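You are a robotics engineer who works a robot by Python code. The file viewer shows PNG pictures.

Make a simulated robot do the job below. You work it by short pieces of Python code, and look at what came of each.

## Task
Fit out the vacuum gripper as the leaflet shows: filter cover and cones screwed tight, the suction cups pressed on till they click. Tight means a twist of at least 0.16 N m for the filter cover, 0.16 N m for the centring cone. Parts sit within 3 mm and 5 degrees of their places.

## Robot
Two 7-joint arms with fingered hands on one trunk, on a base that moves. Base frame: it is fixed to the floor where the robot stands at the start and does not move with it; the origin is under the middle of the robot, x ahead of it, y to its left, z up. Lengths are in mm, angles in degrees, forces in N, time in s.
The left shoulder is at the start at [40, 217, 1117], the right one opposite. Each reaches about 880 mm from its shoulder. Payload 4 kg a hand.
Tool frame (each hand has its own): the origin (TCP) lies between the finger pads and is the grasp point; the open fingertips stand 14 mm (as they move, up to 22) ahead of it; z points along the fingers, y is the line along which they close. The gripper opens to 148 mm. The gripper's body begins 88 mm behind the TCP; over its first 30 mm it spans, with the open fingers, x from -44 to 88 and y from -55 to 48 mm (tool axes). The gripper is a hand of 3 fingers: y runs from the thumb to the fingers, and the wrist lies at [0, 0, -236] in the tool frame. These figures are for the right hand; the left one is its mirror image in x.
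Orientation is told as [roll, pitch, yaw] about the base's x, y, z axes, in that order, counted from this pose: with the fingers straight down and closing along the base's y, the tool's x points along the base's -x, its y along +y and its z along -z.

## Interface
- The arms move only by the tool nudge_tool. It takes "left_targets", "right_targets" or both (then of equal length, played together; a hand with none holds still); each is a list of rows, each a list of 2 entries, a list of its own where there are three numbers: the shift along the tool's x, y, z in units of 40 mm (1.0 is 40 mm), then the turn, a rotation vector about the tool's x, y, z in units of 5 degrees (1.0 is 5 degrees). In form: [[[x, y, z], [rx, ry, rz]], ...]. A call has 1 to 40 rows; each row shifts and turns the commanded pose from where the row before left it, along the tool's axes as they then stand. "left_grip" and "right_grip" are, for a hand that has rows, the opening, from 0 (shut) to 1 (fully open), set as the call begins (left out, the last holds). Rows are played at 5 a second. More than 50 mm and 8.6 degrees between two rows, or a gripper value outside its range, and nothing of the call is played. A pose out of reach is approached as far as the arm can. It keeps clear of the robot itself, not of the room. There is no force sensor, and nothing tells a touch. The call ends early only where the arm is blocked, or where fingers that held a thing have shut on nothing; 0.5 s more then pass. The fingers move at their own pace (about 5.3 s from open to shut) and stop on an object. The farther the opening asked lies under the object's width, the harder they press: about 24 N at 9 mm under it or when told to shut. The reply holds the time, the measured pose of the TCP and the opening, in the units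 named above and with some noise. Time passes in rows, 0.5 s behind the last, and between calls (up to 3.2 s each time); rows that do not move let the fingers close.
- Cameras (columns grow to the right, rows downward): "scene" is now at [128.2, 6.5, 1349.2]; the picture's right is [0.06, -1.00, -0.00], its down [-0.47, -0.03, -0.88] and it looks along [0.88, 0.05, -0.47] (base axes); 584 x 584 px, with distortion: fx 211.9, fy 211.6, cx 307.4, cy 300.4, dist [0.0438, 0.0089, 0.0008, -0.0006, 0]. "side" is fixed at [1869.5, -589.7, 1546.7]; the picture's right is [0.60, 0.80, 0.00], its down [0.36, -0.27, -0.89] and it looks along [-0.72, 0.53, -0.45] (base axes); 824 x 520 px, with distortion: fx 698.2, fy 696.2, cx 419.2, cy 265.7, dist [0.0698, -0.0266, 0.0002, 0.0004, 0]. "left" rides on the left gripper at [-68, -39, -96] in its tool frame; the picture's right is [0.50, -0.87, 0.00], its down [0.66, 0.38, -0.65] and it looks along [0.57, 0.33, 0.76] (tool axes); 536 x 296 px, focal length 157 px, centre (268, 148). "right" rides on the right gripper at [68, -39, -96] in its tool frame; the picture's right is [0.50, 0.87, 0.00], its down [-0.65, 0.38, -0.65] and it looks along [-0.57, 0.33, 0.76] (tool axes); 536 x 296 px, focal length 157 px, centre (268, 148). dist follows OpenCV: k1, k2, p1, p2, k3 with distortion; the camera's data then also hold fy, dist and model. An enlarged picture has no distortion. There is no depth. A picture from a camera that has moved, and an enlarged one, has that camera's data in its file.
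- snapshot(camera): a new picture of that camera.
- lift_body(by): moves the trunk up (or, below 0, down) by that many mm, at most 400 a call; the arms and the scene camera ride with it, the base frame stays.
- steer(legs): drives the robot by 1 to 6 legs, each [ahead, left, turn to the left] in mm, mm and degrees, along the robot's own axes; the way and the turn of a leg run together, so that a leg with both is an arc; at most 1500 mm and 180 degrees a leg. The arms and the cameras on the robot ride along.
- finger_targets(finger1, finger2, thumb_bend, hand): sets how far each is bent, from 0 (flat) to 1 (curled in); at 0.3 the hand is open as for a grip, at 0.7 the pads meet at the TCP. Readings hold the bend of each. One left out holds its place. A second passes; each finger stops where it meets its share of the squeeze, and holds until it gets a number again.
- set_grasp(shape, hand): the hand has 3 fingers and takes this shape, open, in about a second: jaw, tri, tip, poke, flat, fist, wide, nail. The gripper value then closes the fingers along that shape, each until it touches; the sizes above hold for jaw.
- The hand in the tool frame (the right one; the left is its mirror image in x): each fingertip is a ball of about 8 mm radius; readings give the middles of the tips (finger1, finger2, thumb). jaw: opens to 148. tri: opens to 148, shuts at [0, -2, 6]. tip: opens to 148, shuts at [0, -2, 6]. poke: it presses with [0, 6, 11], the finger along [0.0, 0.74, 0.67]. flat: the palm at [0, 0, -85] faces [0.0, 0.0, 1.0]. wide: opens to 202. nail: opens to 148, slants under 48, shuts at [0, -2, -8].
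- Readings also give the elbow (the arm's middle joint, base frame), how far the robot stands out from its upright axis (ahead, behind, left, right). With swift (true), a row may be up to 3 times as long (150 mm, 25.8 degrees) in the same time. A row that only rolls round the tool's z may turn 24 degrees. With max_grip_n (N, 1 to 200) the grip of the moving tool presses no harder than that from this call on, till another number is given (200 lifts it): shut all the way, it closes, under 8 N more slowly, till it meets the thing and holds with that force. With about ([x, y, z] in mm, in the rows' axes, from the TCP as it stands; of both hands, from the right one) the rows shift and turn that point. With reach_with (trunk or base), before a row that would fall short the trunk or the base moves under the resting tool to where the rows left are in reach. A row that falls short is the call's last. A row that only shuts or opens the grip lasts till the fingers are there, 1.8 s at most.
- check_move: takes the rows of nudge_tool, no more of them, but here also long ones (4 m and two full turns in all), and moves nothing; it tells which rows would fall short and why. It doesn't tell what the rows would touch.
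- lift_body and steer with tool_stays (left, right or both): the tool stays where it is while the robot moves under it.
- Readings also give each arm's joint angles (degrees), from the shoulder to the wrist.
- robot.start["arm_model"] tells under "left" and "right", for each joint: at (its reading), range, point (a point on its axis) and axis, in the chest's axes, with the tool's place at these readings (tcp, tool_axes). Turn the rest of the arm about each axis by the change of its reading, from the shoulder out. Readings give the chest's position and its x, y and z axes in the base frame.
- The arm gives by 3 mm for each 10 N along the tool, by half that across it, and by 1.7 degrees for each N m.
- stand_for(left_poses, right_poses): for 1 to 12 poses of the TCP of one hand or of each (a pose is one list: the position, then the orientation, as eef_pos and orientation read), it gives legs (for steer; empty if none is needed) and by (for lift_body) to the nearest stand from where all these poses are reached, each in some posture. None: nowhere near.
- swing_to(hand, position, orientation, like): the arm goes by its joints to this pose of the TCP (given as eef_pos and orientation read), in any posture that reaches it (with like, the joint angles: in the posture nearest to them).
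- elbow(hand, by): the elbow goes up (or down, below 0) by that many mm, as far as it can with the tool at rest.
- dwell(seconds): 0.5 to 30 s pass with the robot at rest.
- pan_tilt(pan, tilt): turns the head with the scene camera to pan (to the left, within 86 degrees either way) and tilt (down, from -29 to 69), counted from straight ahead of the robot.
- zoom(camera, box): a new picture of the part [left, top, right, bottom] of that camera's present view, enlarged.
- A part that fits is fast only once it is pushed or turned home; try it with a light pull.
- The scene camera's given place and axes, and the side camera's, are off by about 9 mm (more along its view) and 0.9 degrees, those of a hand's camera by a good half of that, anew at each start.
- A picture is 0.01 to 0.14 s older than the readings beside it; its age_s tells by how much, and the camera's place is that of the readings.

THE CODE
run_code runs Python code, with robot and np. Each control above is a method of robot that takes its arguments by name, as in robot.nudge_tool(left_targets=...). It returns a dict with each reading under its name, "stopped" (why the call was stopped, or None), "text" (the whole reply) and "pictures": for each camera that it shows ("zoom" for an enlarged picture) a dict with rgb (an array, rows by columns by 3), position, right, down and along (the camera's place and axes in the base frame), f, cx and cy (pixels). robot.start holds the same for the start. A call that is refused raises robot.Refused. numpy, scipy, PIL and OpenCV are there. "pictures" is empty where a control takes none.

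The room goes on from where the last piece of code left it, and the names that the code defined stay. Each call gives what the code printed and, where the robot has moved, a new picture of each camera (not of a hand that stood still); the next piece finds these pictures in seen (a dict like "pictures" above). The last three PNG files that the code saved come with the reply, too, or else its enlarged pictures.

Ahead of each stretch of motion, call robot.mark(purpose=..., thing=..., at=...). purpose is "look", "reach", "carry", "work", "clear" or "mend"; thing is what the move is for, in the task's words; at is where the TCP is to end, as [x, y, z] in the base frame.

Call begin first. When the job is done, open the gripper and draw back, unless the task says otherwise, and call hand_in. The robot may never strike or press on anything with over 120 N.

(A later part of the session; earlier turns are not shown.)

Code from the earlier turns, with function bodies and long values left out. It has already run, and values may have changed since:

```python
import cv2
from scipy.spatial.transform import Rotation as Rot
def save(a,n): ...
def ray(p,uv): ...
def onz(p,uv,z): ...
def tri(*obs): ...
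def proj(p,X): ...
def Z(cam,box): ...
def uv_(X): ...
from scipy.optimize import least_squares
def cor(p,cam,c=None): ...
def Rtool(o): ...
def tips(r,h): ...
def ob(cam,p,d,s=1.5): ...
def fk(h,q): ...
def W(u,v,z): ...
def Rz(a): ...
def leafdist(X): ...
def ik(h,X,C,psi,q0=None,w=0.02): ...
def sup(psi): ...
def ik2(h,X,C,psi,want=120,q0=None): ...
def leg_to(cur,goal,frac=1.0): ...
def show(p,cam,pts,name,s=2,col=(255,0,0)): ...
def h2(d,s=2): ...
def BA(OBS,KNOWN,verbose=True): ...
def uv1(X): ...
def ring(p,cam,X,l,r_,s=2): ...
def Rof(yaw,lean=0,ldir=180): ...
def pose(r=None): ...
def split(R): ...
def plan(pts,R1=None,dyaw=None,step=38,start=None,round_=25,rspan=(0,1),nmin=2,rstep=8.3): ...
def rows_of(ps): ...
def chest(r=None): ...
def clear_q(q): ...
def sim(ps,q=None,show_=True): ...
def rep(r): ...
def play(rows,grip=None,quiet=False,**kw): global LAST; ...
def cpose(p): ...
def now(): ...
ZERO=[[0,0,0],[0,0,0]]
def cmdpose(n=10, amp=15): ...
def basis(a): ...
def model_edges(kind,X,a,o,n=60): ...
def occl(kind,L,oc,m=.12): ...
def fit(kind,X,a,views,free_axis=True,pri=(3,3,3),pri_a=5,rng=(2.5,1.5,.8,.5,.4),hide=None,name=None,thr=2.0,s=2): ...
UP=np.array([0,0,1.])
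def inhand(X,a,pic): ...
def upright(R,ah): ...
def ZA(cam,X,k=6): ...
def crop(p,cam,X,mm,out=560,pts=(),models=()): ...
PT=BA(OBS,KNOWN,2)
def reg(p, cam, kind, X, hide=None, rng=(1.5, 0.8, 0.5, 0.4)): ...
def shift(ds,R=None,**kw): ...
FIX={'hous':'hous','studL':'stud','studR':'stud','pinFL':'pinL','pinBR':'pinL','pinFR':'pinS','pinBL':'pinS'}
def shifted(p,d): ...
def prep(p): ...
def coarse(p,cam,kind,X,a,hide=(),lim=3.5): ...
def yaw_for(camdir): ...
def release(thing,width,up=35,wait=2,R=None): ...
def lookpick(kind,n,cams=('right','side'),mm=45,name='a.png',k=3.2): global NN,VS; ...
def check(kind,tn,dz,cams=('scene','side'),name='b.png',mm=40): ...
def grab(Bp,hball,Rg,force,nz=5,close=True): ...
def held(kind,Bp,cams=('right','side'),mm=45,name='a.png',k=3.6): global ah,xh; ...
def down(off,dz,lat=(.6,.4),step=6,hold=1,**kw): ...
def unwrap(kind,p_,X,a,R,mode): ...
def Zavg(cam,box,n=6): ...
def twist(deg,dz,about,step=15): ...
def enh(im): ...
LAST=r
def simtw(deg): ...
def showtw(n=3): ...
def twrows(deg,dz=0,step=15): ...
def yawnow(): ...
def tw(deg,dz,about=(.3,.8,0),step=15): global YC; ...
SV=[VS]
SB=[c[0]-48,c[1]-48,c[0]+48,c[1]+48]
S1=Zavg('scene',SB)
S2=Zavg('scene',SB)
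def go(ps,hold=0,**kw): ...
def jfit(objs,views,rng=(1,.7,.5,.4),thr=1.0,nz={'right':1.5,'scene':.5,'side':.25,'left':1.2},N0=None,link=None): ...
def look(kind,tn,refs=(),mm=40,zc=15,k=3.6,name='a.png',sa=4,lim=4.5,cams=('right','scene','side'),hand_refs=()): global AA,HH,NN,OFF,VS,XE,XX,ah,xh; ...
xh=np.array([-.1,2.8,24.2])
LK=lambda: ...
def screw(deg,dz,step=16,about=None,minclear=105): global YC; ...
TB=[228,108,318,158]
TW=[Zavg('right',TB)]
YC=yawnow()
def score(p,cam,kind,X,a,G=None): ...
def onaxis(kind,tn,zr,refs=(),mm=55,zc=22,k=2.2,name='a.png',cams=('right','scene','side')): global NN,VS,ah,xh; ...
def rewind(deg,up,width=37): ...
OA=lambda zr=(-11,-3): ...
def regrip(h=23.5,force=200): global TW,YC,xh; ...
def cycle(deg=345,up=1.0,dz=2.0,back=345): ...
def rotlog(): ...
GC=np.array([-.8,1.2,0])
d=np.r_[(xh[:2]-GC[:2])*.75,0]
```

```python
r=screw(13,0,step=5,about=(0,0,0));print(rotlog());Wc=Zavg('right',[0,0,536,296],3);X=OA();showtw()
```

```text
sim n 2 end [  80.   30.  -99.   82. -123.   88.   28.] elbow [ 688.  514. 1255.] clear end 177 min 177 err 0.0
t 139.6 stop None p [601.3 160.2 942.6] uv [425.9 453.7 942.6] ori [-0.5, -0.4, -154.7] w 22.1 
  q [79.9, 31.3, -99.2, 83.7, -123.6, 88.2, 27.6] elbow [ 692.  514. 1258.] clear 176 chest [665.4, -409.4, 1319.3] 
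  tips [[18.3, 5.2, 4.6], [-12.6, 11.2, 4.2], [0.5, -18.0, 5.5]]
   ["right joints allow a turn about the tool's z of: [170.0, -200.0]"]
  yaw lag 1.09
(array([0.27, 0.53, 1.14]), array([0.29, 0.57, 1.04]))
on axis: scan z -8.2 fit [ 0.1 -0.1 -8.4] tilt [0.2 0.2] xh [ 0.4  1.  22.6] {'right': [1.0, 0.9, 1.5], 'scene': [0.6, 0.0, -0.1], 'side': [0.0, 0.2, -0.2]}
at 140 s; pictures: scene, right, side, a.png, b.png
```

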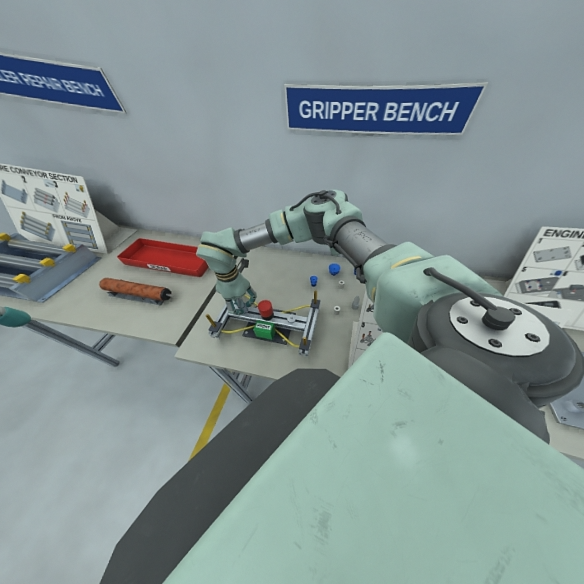

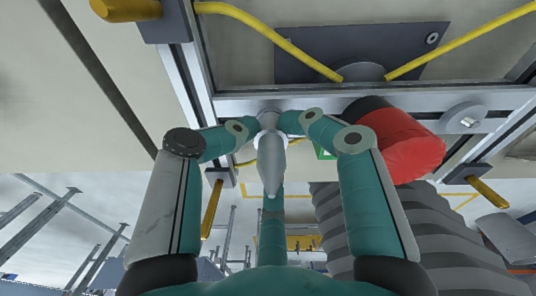

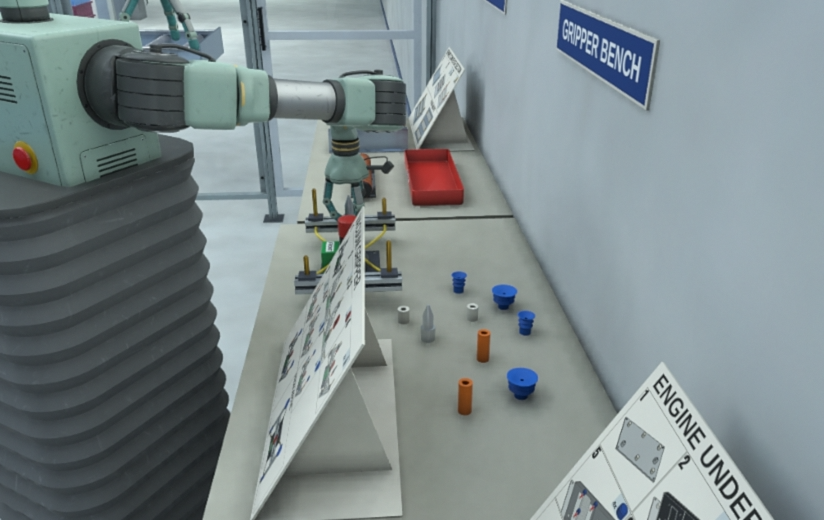

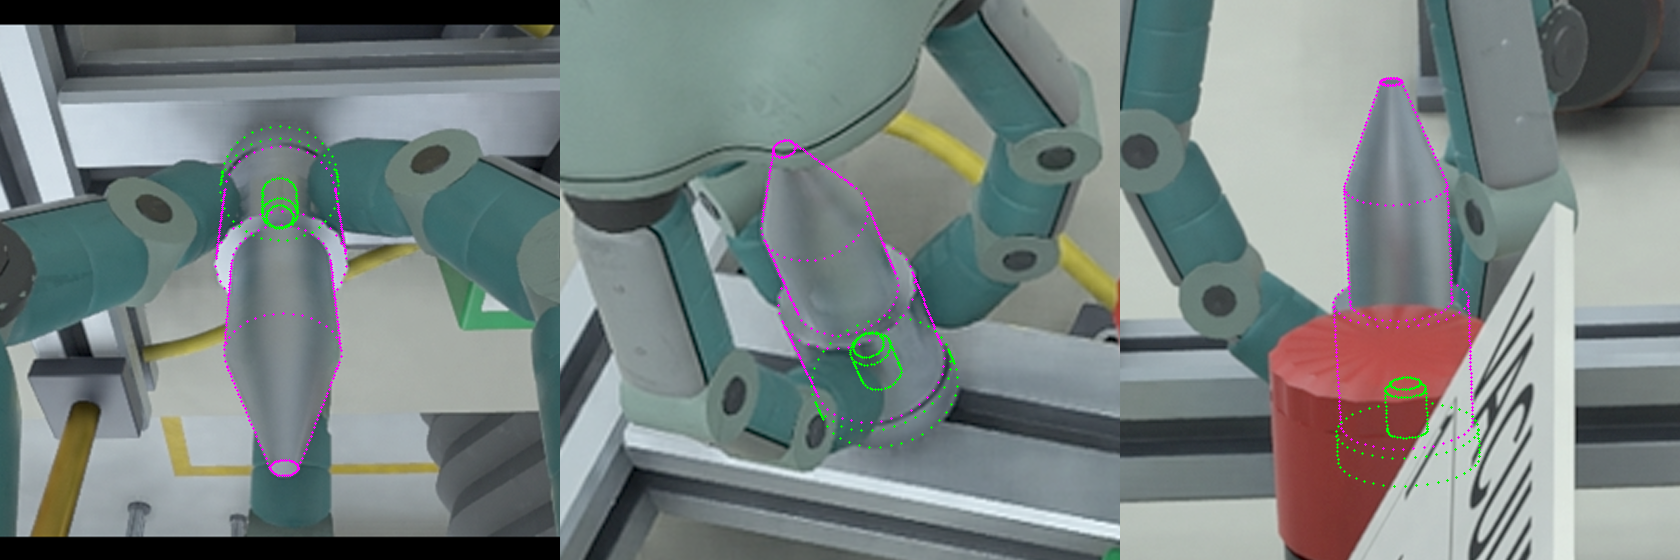

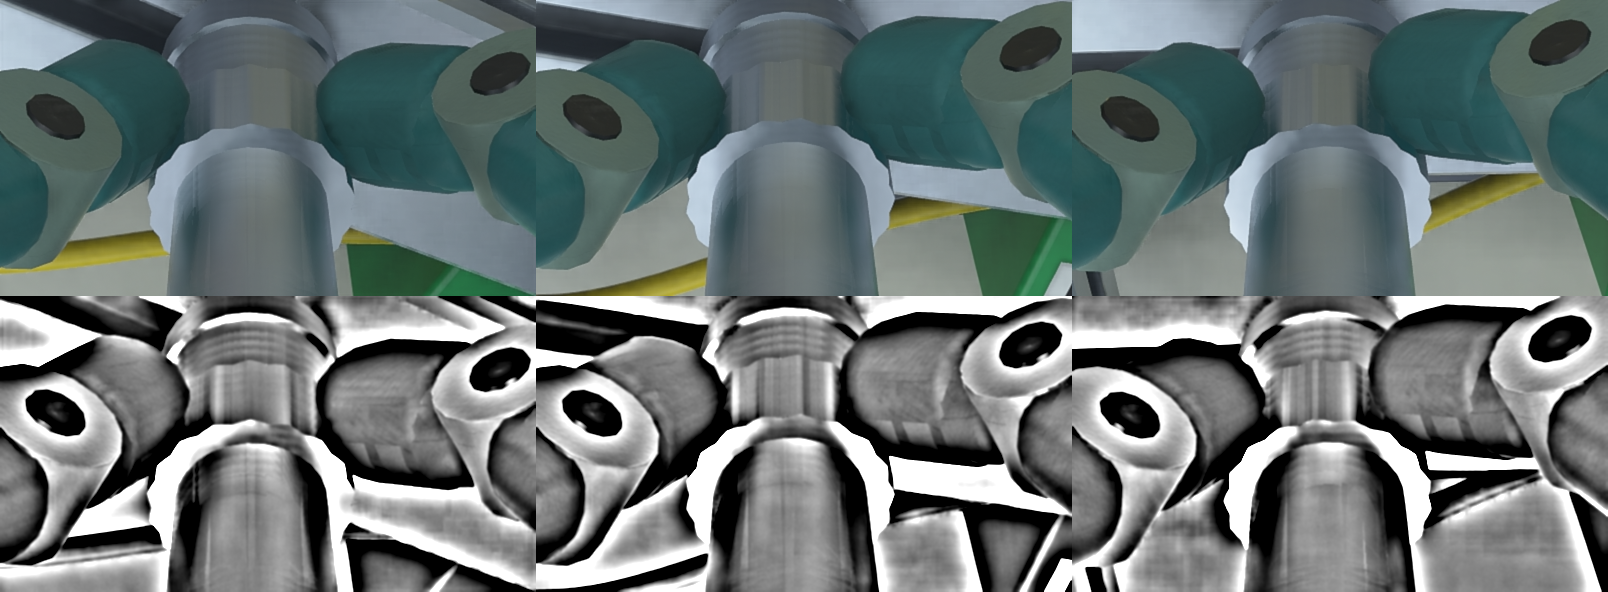

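```python
def ribphase(p_,X,rr,zz,nlist,N=None,span=70):
    q=cor(shifted(p_,NN['right'] if N is None else N),'right');az=np.degrees(np.arctan2(*(q['position']-X)[1::-1]))
    ph=np.radians(az+np.arange(-span,span,.5));rs=np.arange(rr-1.3,rr+1.3,.04)
    P=X+[0,0,zz]+rs[:,None,None]*np.stack([np.cos(ph),np.sin(ph),0*ph],-1)[None]
    uv=proj(q,P.reshape(-1,3)).reshape(len(rs),-1,2).astype(np.float32);I=cv2.remap(cv2.GaussianBlur(p_['rgb'].astype(np.float32),(0,0),.8),uv[...,0],uv[...,1],cv2.INTER_CUBIC)
    g=np.linalg.norm(np.gradient(I,axis=0),axis=2)**3;e=(g*rs[:,None]).sum(0)/g.sum(0);out=[]
    for n in nlist:
        A=np.c_[np.cos(n*ph),np.sin(n*ph),np.vander(ph-ph.mean(),5)];c=least_squares(lambda c:A@c-e,np.linalg.lstsq(A,e,rcond=None)[0],loss='soft_l1',f_scale=.05).x
        out.append((n,round(float(np.hypot(*c[:2])),3),round(float(np.degrees(np.arctan2(c[1],c[0]))/n%(360/n)),1)))
    return out
def bgshots(boxes): return [Zavg('right',b,4) for b in boxes]
def bgrot(A,B):
    da=[];db=[]
    for a,b in zip(A,B):
        ga,gb=[cv2.cvtColor(x['rgb'],cv2.COLOR_RGB2GRAY) for x in(a,b)];m=np.ones_like(ga)
        for x in(a,b):
            hs=cv2.cvtColor(x['rgb'],cv2.COLOR_RGB2HSV);m&=1-cv2.dilate(((hs[...,0]>70)&(hs[...,0]<100)&(hs[...,1]>70)).astype(np.uint8),np.ones((25,25)))
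        pa=cv2.goodFeaturesToTrack(ga,150,.02,8,mask=m)
        if pa is None: continue
        pb,st,er=cv2.calcOpticalFlowPyrLK(ga,gb,pa,None,winSize=(21,21),maxLevel=3);pc,_,_=cv2.calcOpticalFlowPyrLK(gb,ga,pb,None,winSize=(21,21),maxLevel=3)
        ok=(st[:,0]>0)&(np.linalg.norm(pc-pa,axis=2)[:,0]<.3)
        f=lambda p_,x:np.c_[(x[ok,0,0]-p_['cx'])/p_['f'],(x[ok,0,1]-p_['cy'])/p_['f'],np.ones(ok.sum())]
        da+=list(f(a,pa));db+=list(f(b,pb))
    da=np.array(da);db=np.array(db);da/=np.linalg.norm(da,axis=1)[:,None];db/=np.linalg.norm(db,axis=1)[:,None]
    M=np.array([A[0]['right'],A[0]['down'],A[0]['along']]).T;da=da@M.T;db=db@M.T
    s=least_squares(lambda w:np.degrees(Rot.from_rotvec(np.radians(w)).apply(db)-da).ravel(),np.zeros(3),loss='cauchy',f_scale=.04)
    return s.x.round(3),len(da),round(float(np.median(abs(s.fun))),3)
print(ribphase(TW[-1],X,13.1,26,[14,15,16,18,20]))
BX=[[215,160,255,182],[215,235,255,265],[20,160,120,215],[60,240,140,284]]
Ba=bgshots(BX);print(rotlog())
robot.mark(purpose='clear',thing='centring cone',at=(now()[0]+[0,0,70]).round().tolist())
r=play([ZERO,ZERO],grip=38/148);print(rotlog())
Bb=bgshots(BX);print(bgrot(Ba,Bb));X=OA();TW.append(Zavg('right',TB));print(ribphase(TW[-1],X,13.1,26,[14,15,16,18,20]))
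save(np.vstack([np.hstack([x['rgb'] for x in B_]) for B_ in(Ba,Bb)]),'c.png');showtw()
```

```text
[(14, 0.078, 24.1), (15, 0.008, 18.3), (16, 0.121, 17.6), (18, 0.209, 2.3), (20, 0.055, 9.1)]
(array([0.27, 0.53, 1.14]), array([0.29, 0.57, 1.04]))
t 141.5 stop None p [601.7 159.9 944.5] uv [426.4 453.6 944.5] ori [-0.5, -0.3, -155.7] w 39.4 
  q [80.0, 31.3, -99.0, 83.6, -123.7, 88.6, 28.5] elbow [ 695.  516. 1257.] clear 177 chest [665.7, -409.8, 1319.3] 
  tips [[24.0, 12.6, 6.5], [-23.2, 14.0, 5.1], [-0.4, -25.9, 6.4]]
   ["right joints allow a turn about the tool's z of: [170.0, -200.0]"]
(array([ 0.37,  0.5 , -0.14]), array([0.33, 0.48, 0.04]))
(array([-0.194, -0.118, -1.202]), 155, 0.024)
on axis: scan z -8.2 fit [ 0.  -0.2 -8.4] tilt [0.2 0.2] xh [-0.1  1.4 24.7] {'right': [0.7, 0.1, 0.6], 'scene': [0.6, 0.0, 0.1], 'side': [0.0, 0.1, -0.2]}
[(14, 0.033, 24.4), (15, 0.041, 18.2), (16, 0.101, 18.4), (18, 0.196, 1.8), (20, 0.095, 7.5)]
at 142 s; pictures: scene, right, side, a.png, b.png
```

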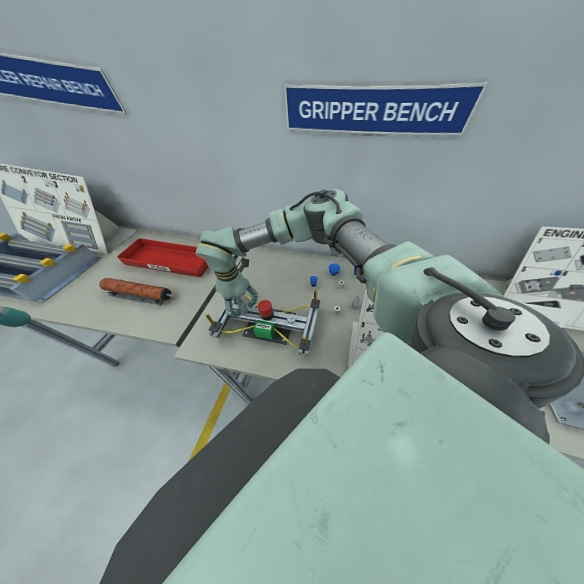

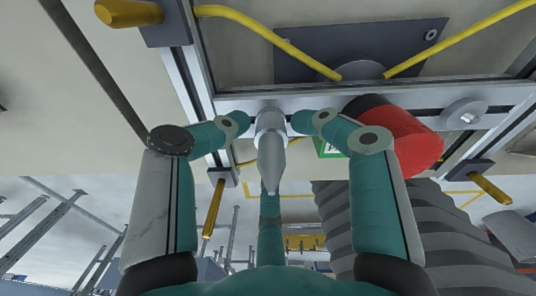

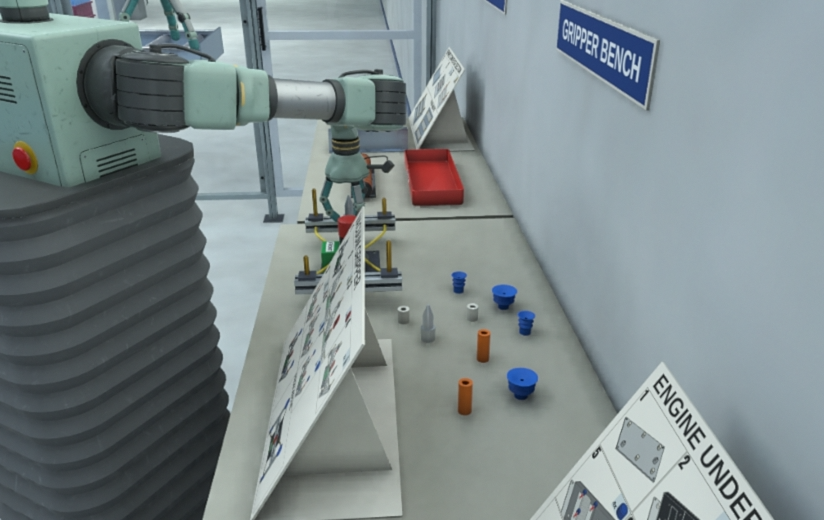

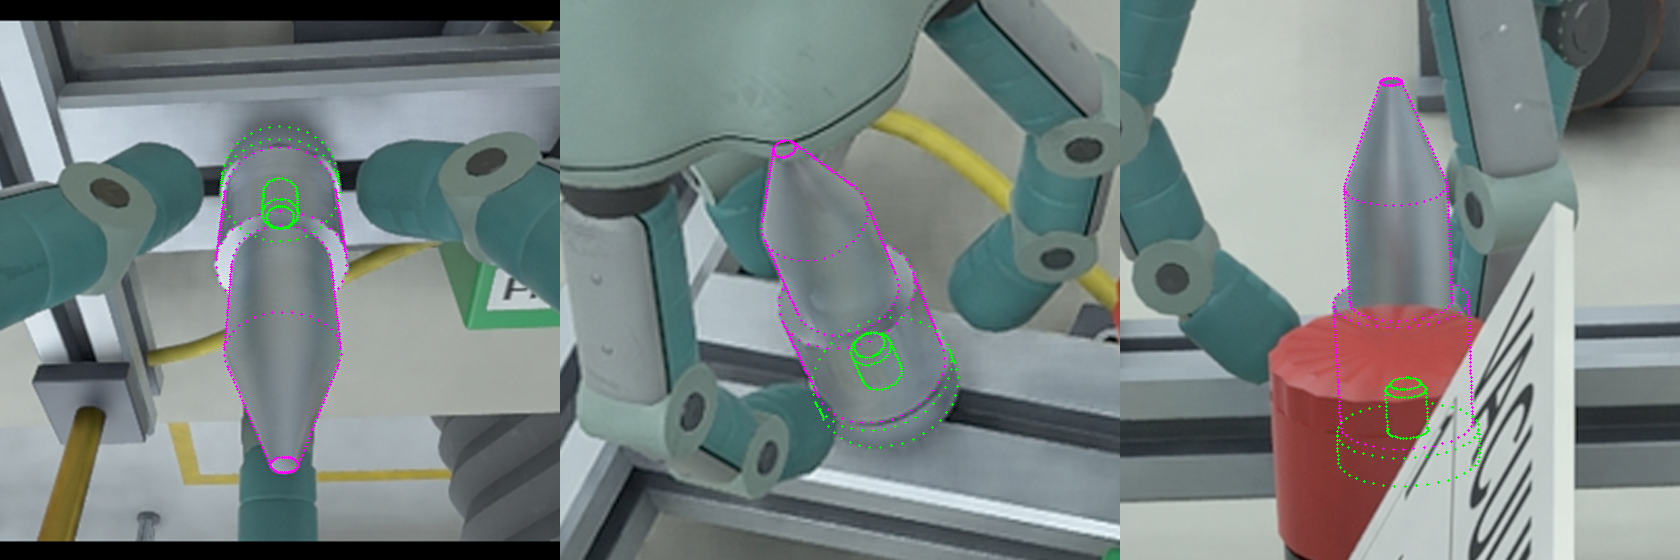

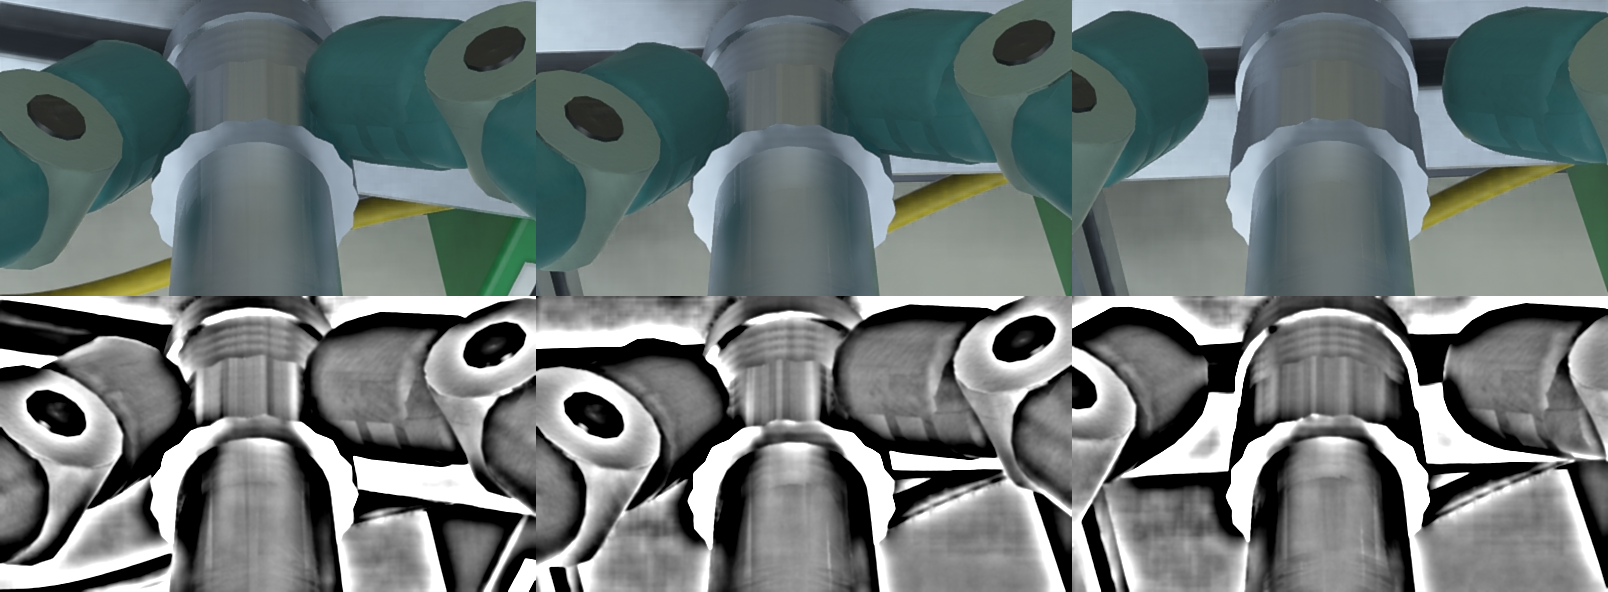

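```python
def polar(p_,cam,X,zz,r0,r1):
    q=cor(p_,cam);ph=np.radians(np.arange(0,360,.25));rs=np.arange(r0,r1,.12)
    P=X+[0,0,zz]+rs[:,None,None]*np.stack([np.cos(ph),np.sin(ph),0*ph],-1)[None]
    uv=proj(q,P.reshape(-1,3)).reshape(len(rs),-1,2).astype(np.float32);return cv2.remap(p_['rgb'],uv[...,0],uv[...,1],cv2.INTER_CUBIC)
S3=Zavg('scene',SB);ims=[]
for p_ in (SV[0][1][0],SV[1][1][0],SV[2][1][0],S1,S2,S3):
    X_,_,N_=jfit([['red',PT['cover'],UP,np.array([.1,.1,1.5]),.01]],[(p_,'scene')],(1.5,1,.6,.4))
    I=polar(shifted(p_,N_['scene']),'scene',X_[0],34,12,25);ims.append(I)
    red=(I[...,0].astype(float)-I[...,1]);m=np.clip(red/np.median(red[:40]),0,1);e=m[60:].sum(0)*.12;ph=np.radians(np.arange(0,360,.25));ok=(m[:60].min(0)>.7)&(m[-6:].max(0)<.3)
    out=[]
    for n in (16,17,18,19,20,22):
        A=np.c_[np.cos(n*ph),np.sin(n*ph),np.cos(ph),np.sin(ph),np.cos(2*ph),np.sin(2*ph),ph*0+1][ok];c=np.linalg.lstsq(A,e[ok],rcond=None)[0];out.append((n,round(float(np.hypot(*c[:2])),2),round(float(np.degrees(np.arctan2(c[1],c[0]))/n%(360/n)),1)))
    print(ok.sum()/4,out)
save(np.vstack(ims),'a.png')
```

```text
268.5 [(16, 0.07, 3.7), (17, 0.1, 18.7), (18, 0.25, 1.9), (19, 0.17, 6.0), (20, 0.02, 17.6), (22, 0.02, 12.1)]
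250.25 [(16, 0.08, 7.2), (17, 0.13, 1.6), (18, 0.28, 5.5), (19, 0.12, 9.9), (20, 0.01, 12.8), (22, 0.03, 10.3)]
32.0 [(16, 0.73, 20.8), (17, 0.58, 16.1), (18, 0.48, 12.0), (19, 0.4, 8.3), (20, 0.34, 4.9), (22, 0.27, 15.5)]
192.0 [(16, 0.13, 4.9), (17, 0.15, 10.9), (18, 0.32, 16.8), (19, 0.24, 1.2), (20, 0.07, 11.6), (22, 0.09, 8.8)]
112.25 [(16, 0.14, 8.6), (17, 0.18, 11.2), (18, 0.24, 12.8), (19, 0.25, 14.0), (20, 0.18, 15.0), (22, 0.02, 7.3)]
235.5 [(16, 0.03, 18.0), (17, 0.12, 8.4), (18, 0.27, 12.4), (19, 0.18, 16.0), (20, 0.03, 10.5), (22, 0.04, 7.6)]
at 142 s; pictures: a.png
```

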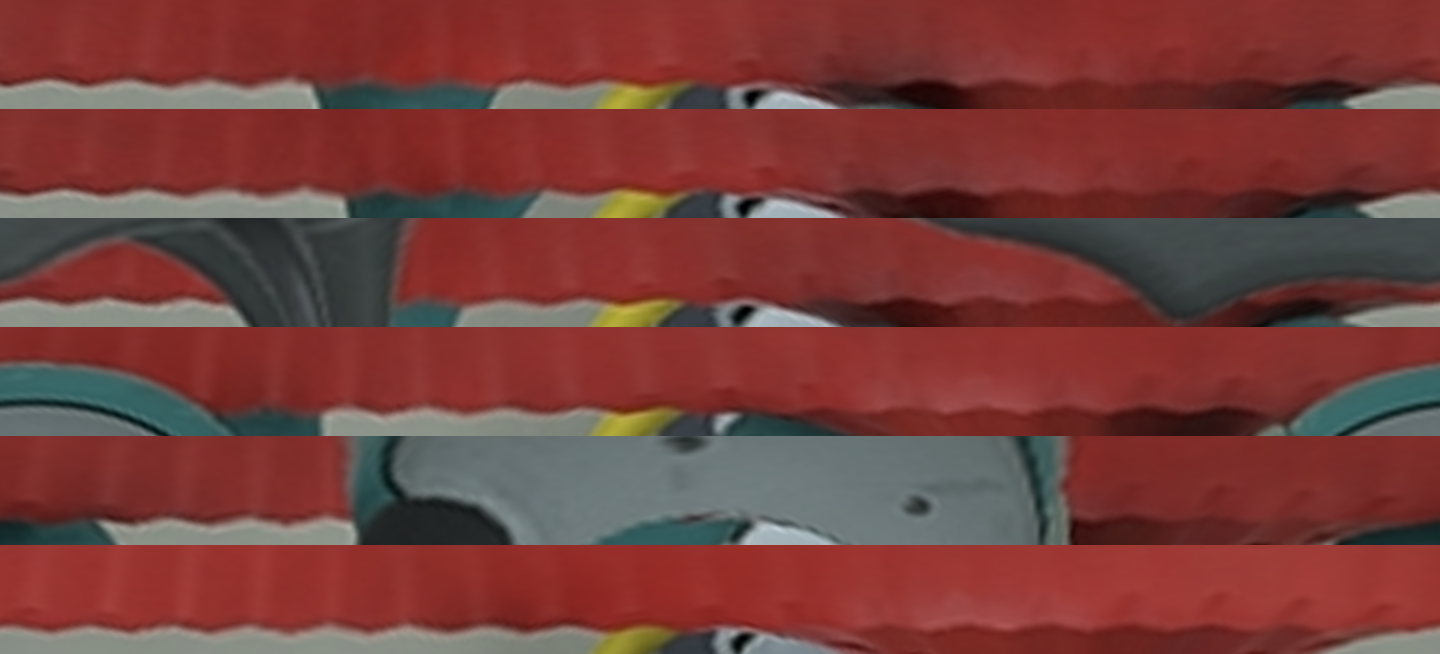

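```python
PT['coneL']=PT['studL']+[0,0,-8.4];FIX['coneL']='cone'
def bias(R): return W(.8,-1.2,.7)+R@[.9,-1.3,0]
p,R=now();Rg=Rof(228);G=PT['cover']+[0,0,28.5]-Rg@GC-bias(Rg)
robot.mark(purpose='mend',thing='filter cover',at=G.round().tolist())
r=go(plan([p+[0,0,40]],start=(p,R),step=30),quiet=True)
p,R=now();ps=plan([np.r_[p[:2],1024],np.r_[G[:2],1024],G+[0,0,8],G],Rg,start=(p,R),round_=9,step=28,rspan=(.1,.7));sim(ps)
r=go(ps,1,grip=60/148)
BIAS=bias(Rg)/.7
OC=lambda:onaxis('red','hous',(-8,-3),('coneL',),mm=45,zc=10,k=3)
X=OC()
```

```text
off goal [-2.1  0.1 -0.1] [-0.6  0.2  0.1]
sim n 9 end [  84.   43. -104.  102. -124.   88.   12.] elbow [ 760.  551. 1282.] clear end 176 min 176 err 0.0
t 145.3 stop None p [674.6 112.6 964. ] uv [513.3 452.  964. ] ori [0.0, 0.2, -132.0] w 60.7 
  q [83.9, 43.9, -103.6, 104.4, -125.2, 88.0, 13.4] elbow [ 763.  550. 1283.] clear 177 chest [665.4, -410.4, 1320.5] 
  tips [[32.0, 18.8, 5.9], [-32.0, 19.0, 4.8], [-0.2, -38.4, 6.0]]
   ["right joints allow a turn about the tool's z of: [190.0, -190.0]"]
  off goal [ 2.1 -1.1 -0.7] [ 1.9 -1.6 -0.1]
on axis: scan z -5.6 fit [-0.1 -0.  -5.4] tilt [ 0.1 -0.3] xh [ 0.2 -1.8 27.5] {'right': [0.2, -0.5, 0.6], 'scene': [0.4, 0.4, -0.3], 'side': [-0.0, 0.0, 0.0]}
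at 145 s; pictures: scene, right, side, a.png
```

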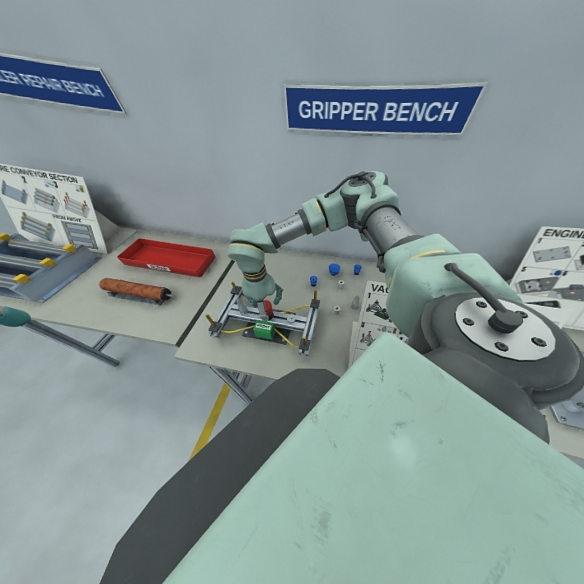

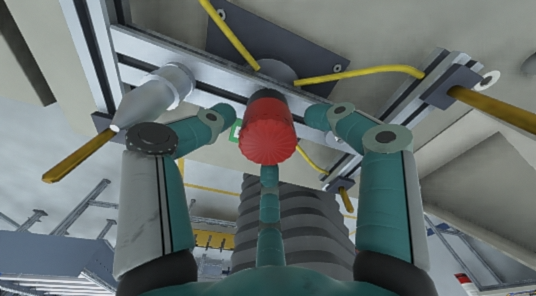

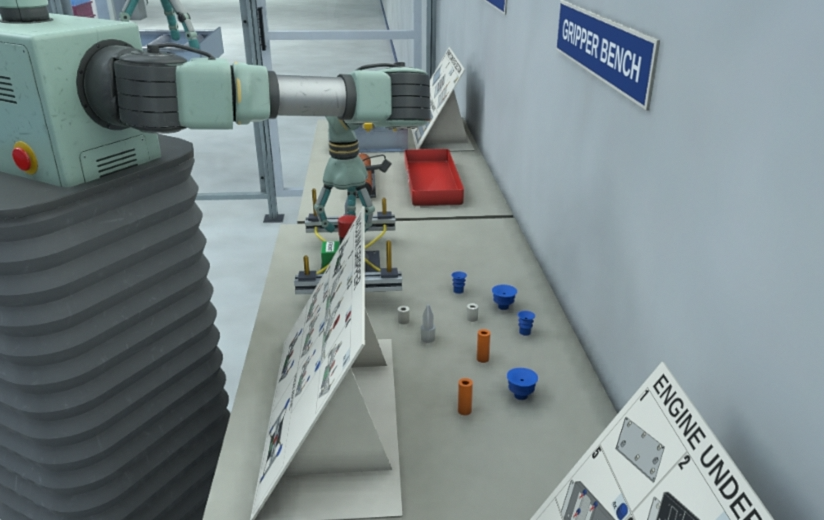

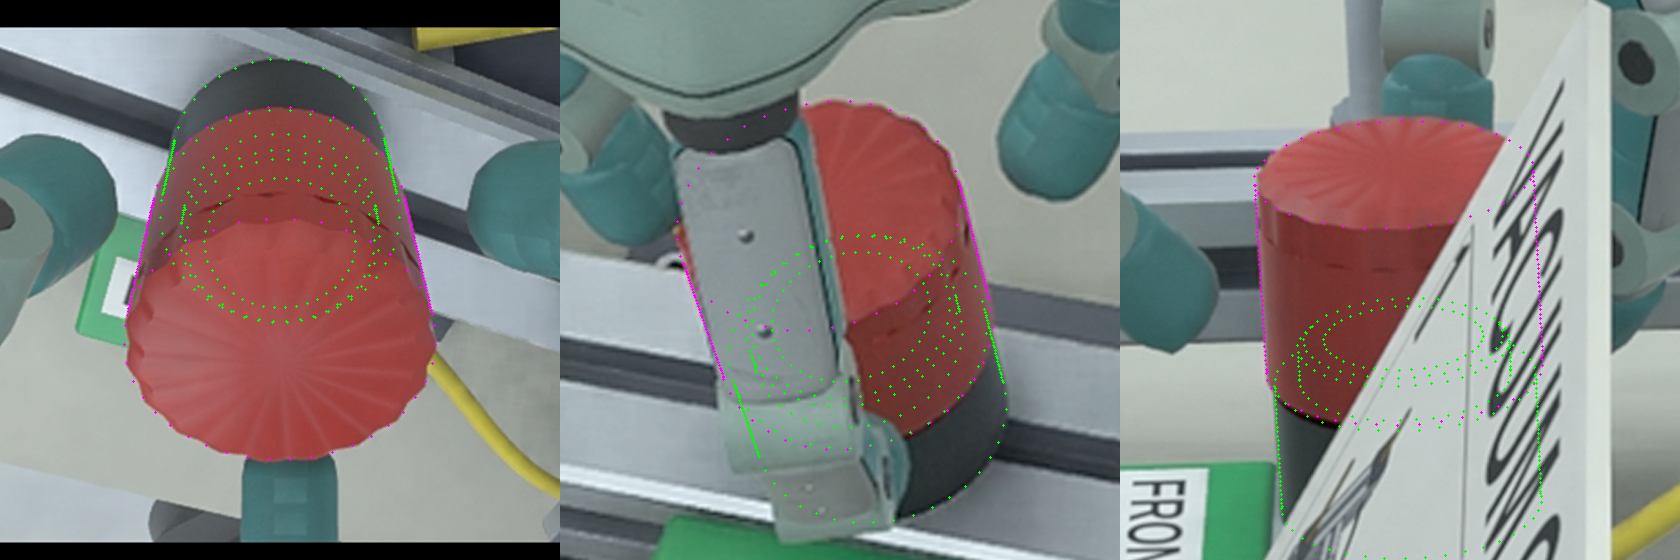

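```python
def coverphase():
    p_=Zavg('right',[205,95,335,175],3);ps_=shifted(p_,bias(now()[1]));o,d=ray(cor(ps_,'right'),coarse(ps_,'right','red',PT['cover'],UP));ps_=shifted(ps_,PT['cover']-(o+d*((PT['cover']-o)@d)))
    X_,_,N_=jfit([['red',PT['cover'],UP,.1,.01]],[(ps_,'right')],(1.5,1,.6,.4))
    I=polar(shifted(ps_,N_['right']),'right',X_[0],34,12,25);red=(I[...,0].astype(float)-I[...,1]);m=np.clip(red/np.maximum(red[50:60].mean(0),1),0,1);e=m[60:].sum(0)*.12;ph=np.radians(np.arange(0,360,.25));ok=(red[:60].min(0)>20)&(m[-6:].max(0)<.3)
    A=np.c_[np.cos(18*ph),np.sin(18*ph),np.cos(ph),np.sin(ph),np.cos(2*ph),np.sin(2*ph),ph*0+1][ok];c=np.linalg.lstsq(A,e[ok],rcond=None)[0]
    return round(float(np.hypot(*c[:2])),2),round(float(np.degrees(np.arctan2(c[1],c[0]))/18%20),1)
def defl():
    t=np.array(LAST['right_fingertips']);return round(float(((t[0,:2]@[.5,-.866])+(t[1,:2]@[.5,.866]))/2),1)
def lag(): return (yawnow()-YC+180)%360-180
def yawnow():
    a,b=split(now()[1])[1],split(pose()[1])[1];return a+((b-a+180)%360-180)/2
TB=[205,95,335,167];print(coverphase())
r=regrip(27.5);print(coverphase())
robot.mark(purpose='work',thing='filter cover',at=now()[0].round().tolist())
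for i in range(4):
    r=screw(15,.1,step=7.5,about=(0,0,0));print('   ->',coverphase(),'defl',defl(),'lag',round(lag(),2))
    if lag()>.7 or defl()>2.5 or r['stopped']: break
showtw()
```

```text
(0.32, 11.8)
t 146.4 stop None p [674.7 115.7 962.7] uv [511.7 454.7 962.7] ori [0.0, 0.2, -132.0] w 40.5 
  q [83.9, 43.6, -103.5, 103.7, -125.0, 88.0, 13.0] elbow [ 764.  547. 1283.] clear 177 chest [665.3, -410.3, 1320.5] 
  tips [[24.7, 13.8, 5.6], [-24.4, 15.3, 5.8], [-0.4, -29.2, 5.6]]
   ["right joints allow a turn about the tool's z of: [190.0, -190.0]"]
(0.35, 11.6)
sim n 2 end [  82.   43. -101.  102. -126.   90.   26.] elbow [ 762.  550. 1275.] clear end 171 min 171 err 0.0
t 147.7 stop None p [675.6 116.2 962.3] uv [512.2 455.6 962.3] ori [0.0, 0.2, -147.1] w 39.8 
  q [82.2, 43.9, -101.1, 103.7, -126.6, 90.0, 26.9] elbow [ 764.  548. 1277.] clear 171 chest [664.4, -408.1, 1320.0] 
  tips [[23.4, 13.7, 4.9], [-22.1, 14.3, 4.8], [-0.5, -25.9, 5.1]]
   ["right joints allow a turn about the tool's z of: [170.0, -210.0]"]
  yaw lag 0.0
   -> (0.33, 18.3) defl 0.6 lag 0.0
sim n 2 end [  80.   44.  -99.  103. -128.   92.   40.] elbow [ 764.  551. 1267.] clear end 164 min 164 err 0.0
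t 149.3 stop None p [676.  116.2 962.4] uv [512.6 455.8 962.4] ori [0.2, 0.3, -161.7] w 39.8 
  q [80.5, 44.1, -98.6, 103.5, -128.0, 92.0, 40.3] elbow [ 769.  549. 1270.] clear 165 chest [664.4, -408.4, 1320.0] 
  tips [[21.7, 13.7, 5.1], [-24.4, 13.9, 4.5], [-0.5, -25.9, 5.1]]
   ["right joints allow a turn about the tool's z of: [160.0, -220.0]"]
  yaw lag 0.35
   -> (0.32, 2.9) defl -0.6 lag 0.35
sim n 2 end [  79.   44.  -96.  102. -129.   94.   53.] elbow [ 765.  551. 1261.] clear end 159 min 159 err 0.0
t 150.3 stop None p [676.1 116.3 962.5] uv [512.6 455.9 962.5] ori [0.4, 0.2, -176.8] w 39.5 
  q [78.8, 44.2, -96.0, 103.3, -129.3, 94.1, 53.8] elbow [ 772.  551. 1261.] clear 159 chest [664.6, -408.2, 1320.0] 
  tips [[22.0, 14.4, 5.5], [-24.4, 13.9, 4.5], [-0.5, -25.9, 5.1]]
   ["right joints allow a turn about the tool's z of: [140.0, -240.0]"]
  yaw lag 0.25
   -> (0.34, 8.0) defl -0.8 lag 0.25
sim n 2 end [  77.   44.  -93.  102. -131.   96.   67.] elbow [ 768.  550. 1254.] clear end 152 min 152 err 0.0
t 151.4 stop None p [673.9 115.3 962.5] uv [511.3 453.9 962.5] ori [0.2, 0.1, 168.0] w 39.5 
  q [76.9, 44.4, -93.3, 103.5, -131.3, 96.1, 67.9] elbow [ 771.  549. 1255.] clear 151 chest [665.1, -409.5, 1318.7] 
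  tips [[22.0, 14.4, 5.5], [-24.4, 13.9, 4.5], [-0.5, -25.9, 5.1]]
   ["right joints allow a turn about the tool's z of: [130.0, -250.0]"]
  yaw lag 0.12
   -> (0.34, 12.9) defl -0.8 lag 0.12
at 151 s; pictures: scene, right, side, b.png
```

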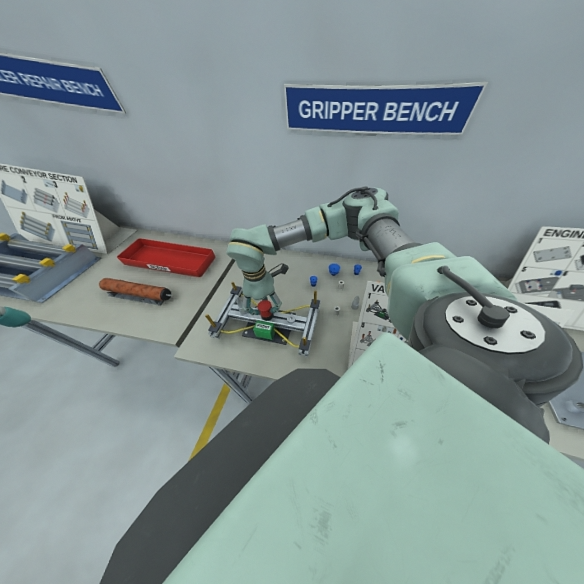

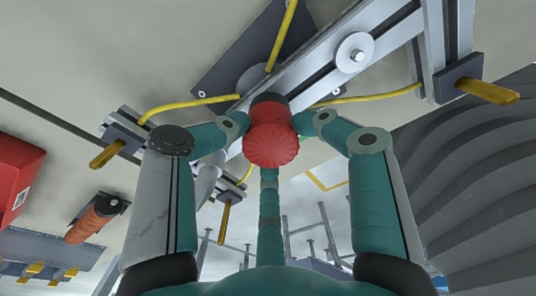

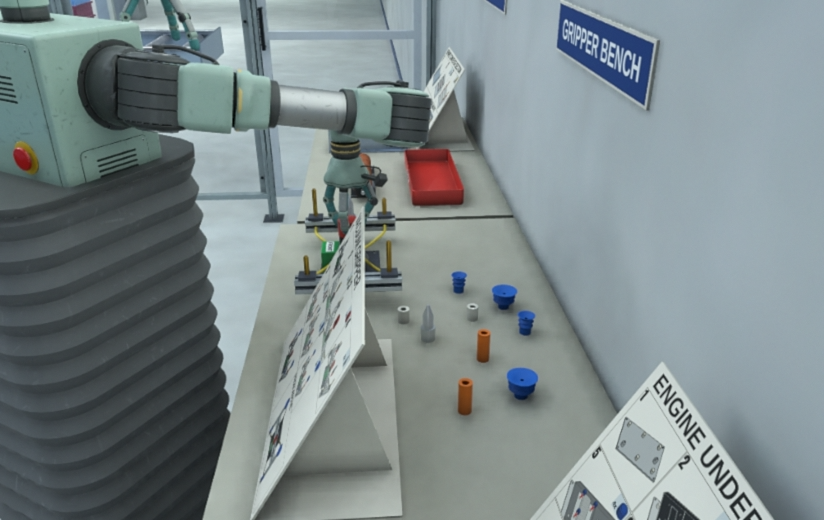

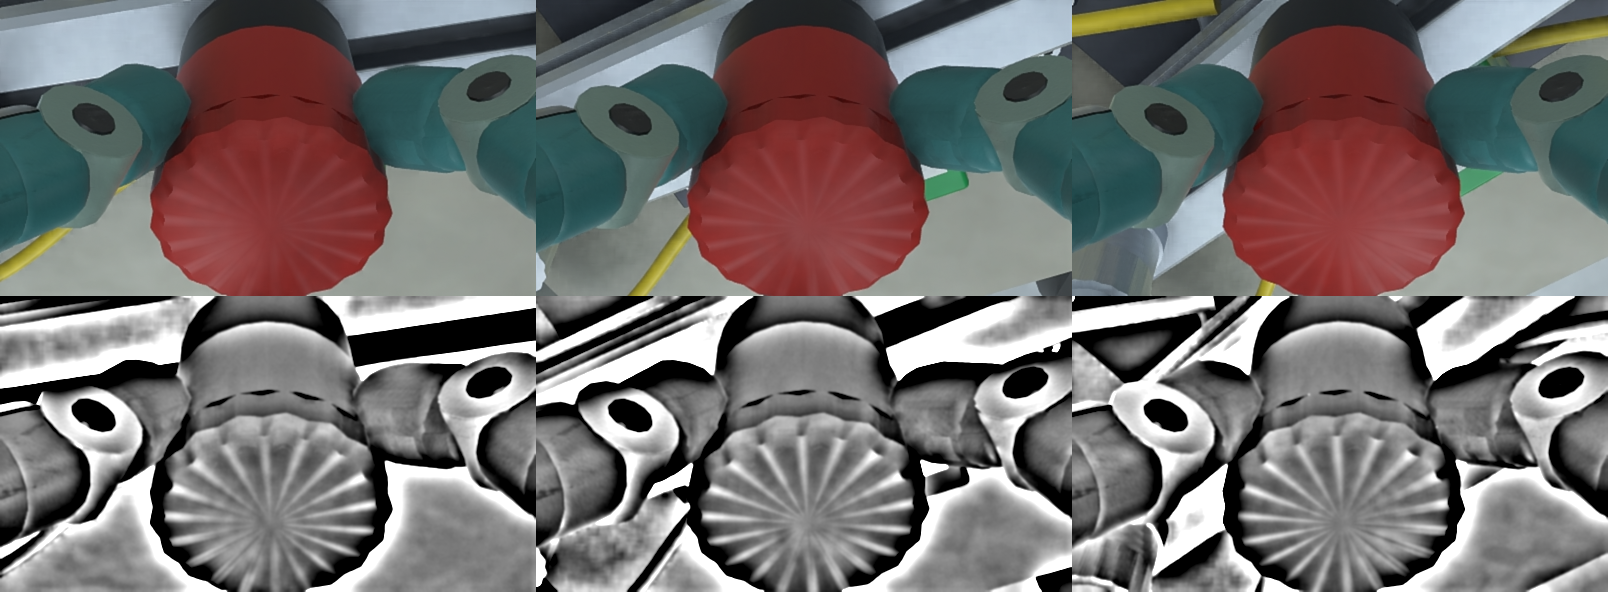

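```python
for i in range(3):
    r=screw(33,.15,step=12,about=(0,0,0));print('   ->',coverphase(),'defl',defl(),'lag',round(lag(),2))
    if lag()>.7 or defl()>2.0 or r['stopped']: break
showtw();BIAS=bias(now()[1])/.7;X=OC()
```

```text
sim n 4 end [  73.   44.  -88.  102. -135.  100.   97.] elbow [ 772.  547. 1237.] clear end 135 min 135 err 0.0
t 152.6 stop None p [674.  114.8 962.4] uv [511.6 453.5 962.4] ori [0.0, 0.1, 134.9] w 39.5 
  q [72.8, 44.4, -87.3, 103.6, -135.4, 100.9, 98.2] elbow [ 775.  546. 1236.] clear 135 chest [665.1, -409.9, 1318.7] 
  tips [[21.6, 13.6, 4.9], [-24.4, 13.9, 4.5], [-0.5, -25.9, 5.1]]
   ["right joints allow a turn about the tool's z of: [90.0, -290.0]"]
  yaw lag 0.02
   -> (0.27, 19.7) defl -0.6 lag 0.02
sim n 4 end [  69.   44.  -81.  102. -140.  106.  127.] elbow [ 776.  543. 1220.] clear end 119 min 119 err 0.0
t 153.8 stop None p [674.4 114.8 962.4] uv [512.  453.7 962.4] ori [0.2, 0.4, 102.0] w 39.4 
  q [69.2, 44.3, -82.2, 103.5, -138.8, 104.6, 128.4] elbow [ 777.  543. 1227.] clear 123 chest [666.0, -410.6, 1320.6] 
  tips [[23.5, 13.3, 5.9], [-22.5, 14.6, 4.9], [-0.5, -25.9, 5.1]]
   ["right joints allow a turn about the tool's z of: [60.0, -320.0]"]
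  yaw lag 0.07
   -> (0.29, 7.4) defl 0.8 lag 0.07
sim n 4 end [  65.   43.  -76.  102. -143.  109.  157.] elbow [ 778.  538. 1206.] clear end 106 min 106 err 0.0
t 155.2 stop None p [674.3 114.3 962.2] uv [512.1 453.3 962.2] ori [0.2, 0.5, 68.7] w 39.5 
  q [64.6, 43.7, -75.5, 103.7, -143.8, 110.0, 157.9] elbow [ 781.  542. 1206.] clear 105 chest [666.1, -410.2, 1320.5] 
  tips [[23.5, 13.3, 5.9], [-24.4, 12.6, 5.2], [-0.5, -25.9, 5.1]]
   ["right joints allow a turn about the tool's z of: [30.0, -350.0]"]
  yaw lag -0.19
   -> (0.31, 14.0) defl -0.5 lag -0.19
on axis: scan z -6.3 fit [-0.2  0.1 -6.6] tilt [-0.3  0.4] xh [-1.2  0.9 27. ] {'right': [2.2, -1.6, -0.4], 'scene': [0.4, 0.2, -0.3], 'side': [-0.1, 0.1, 0.1]}
at 155 s; pictures: scene, right, side, b.png, a.png
```

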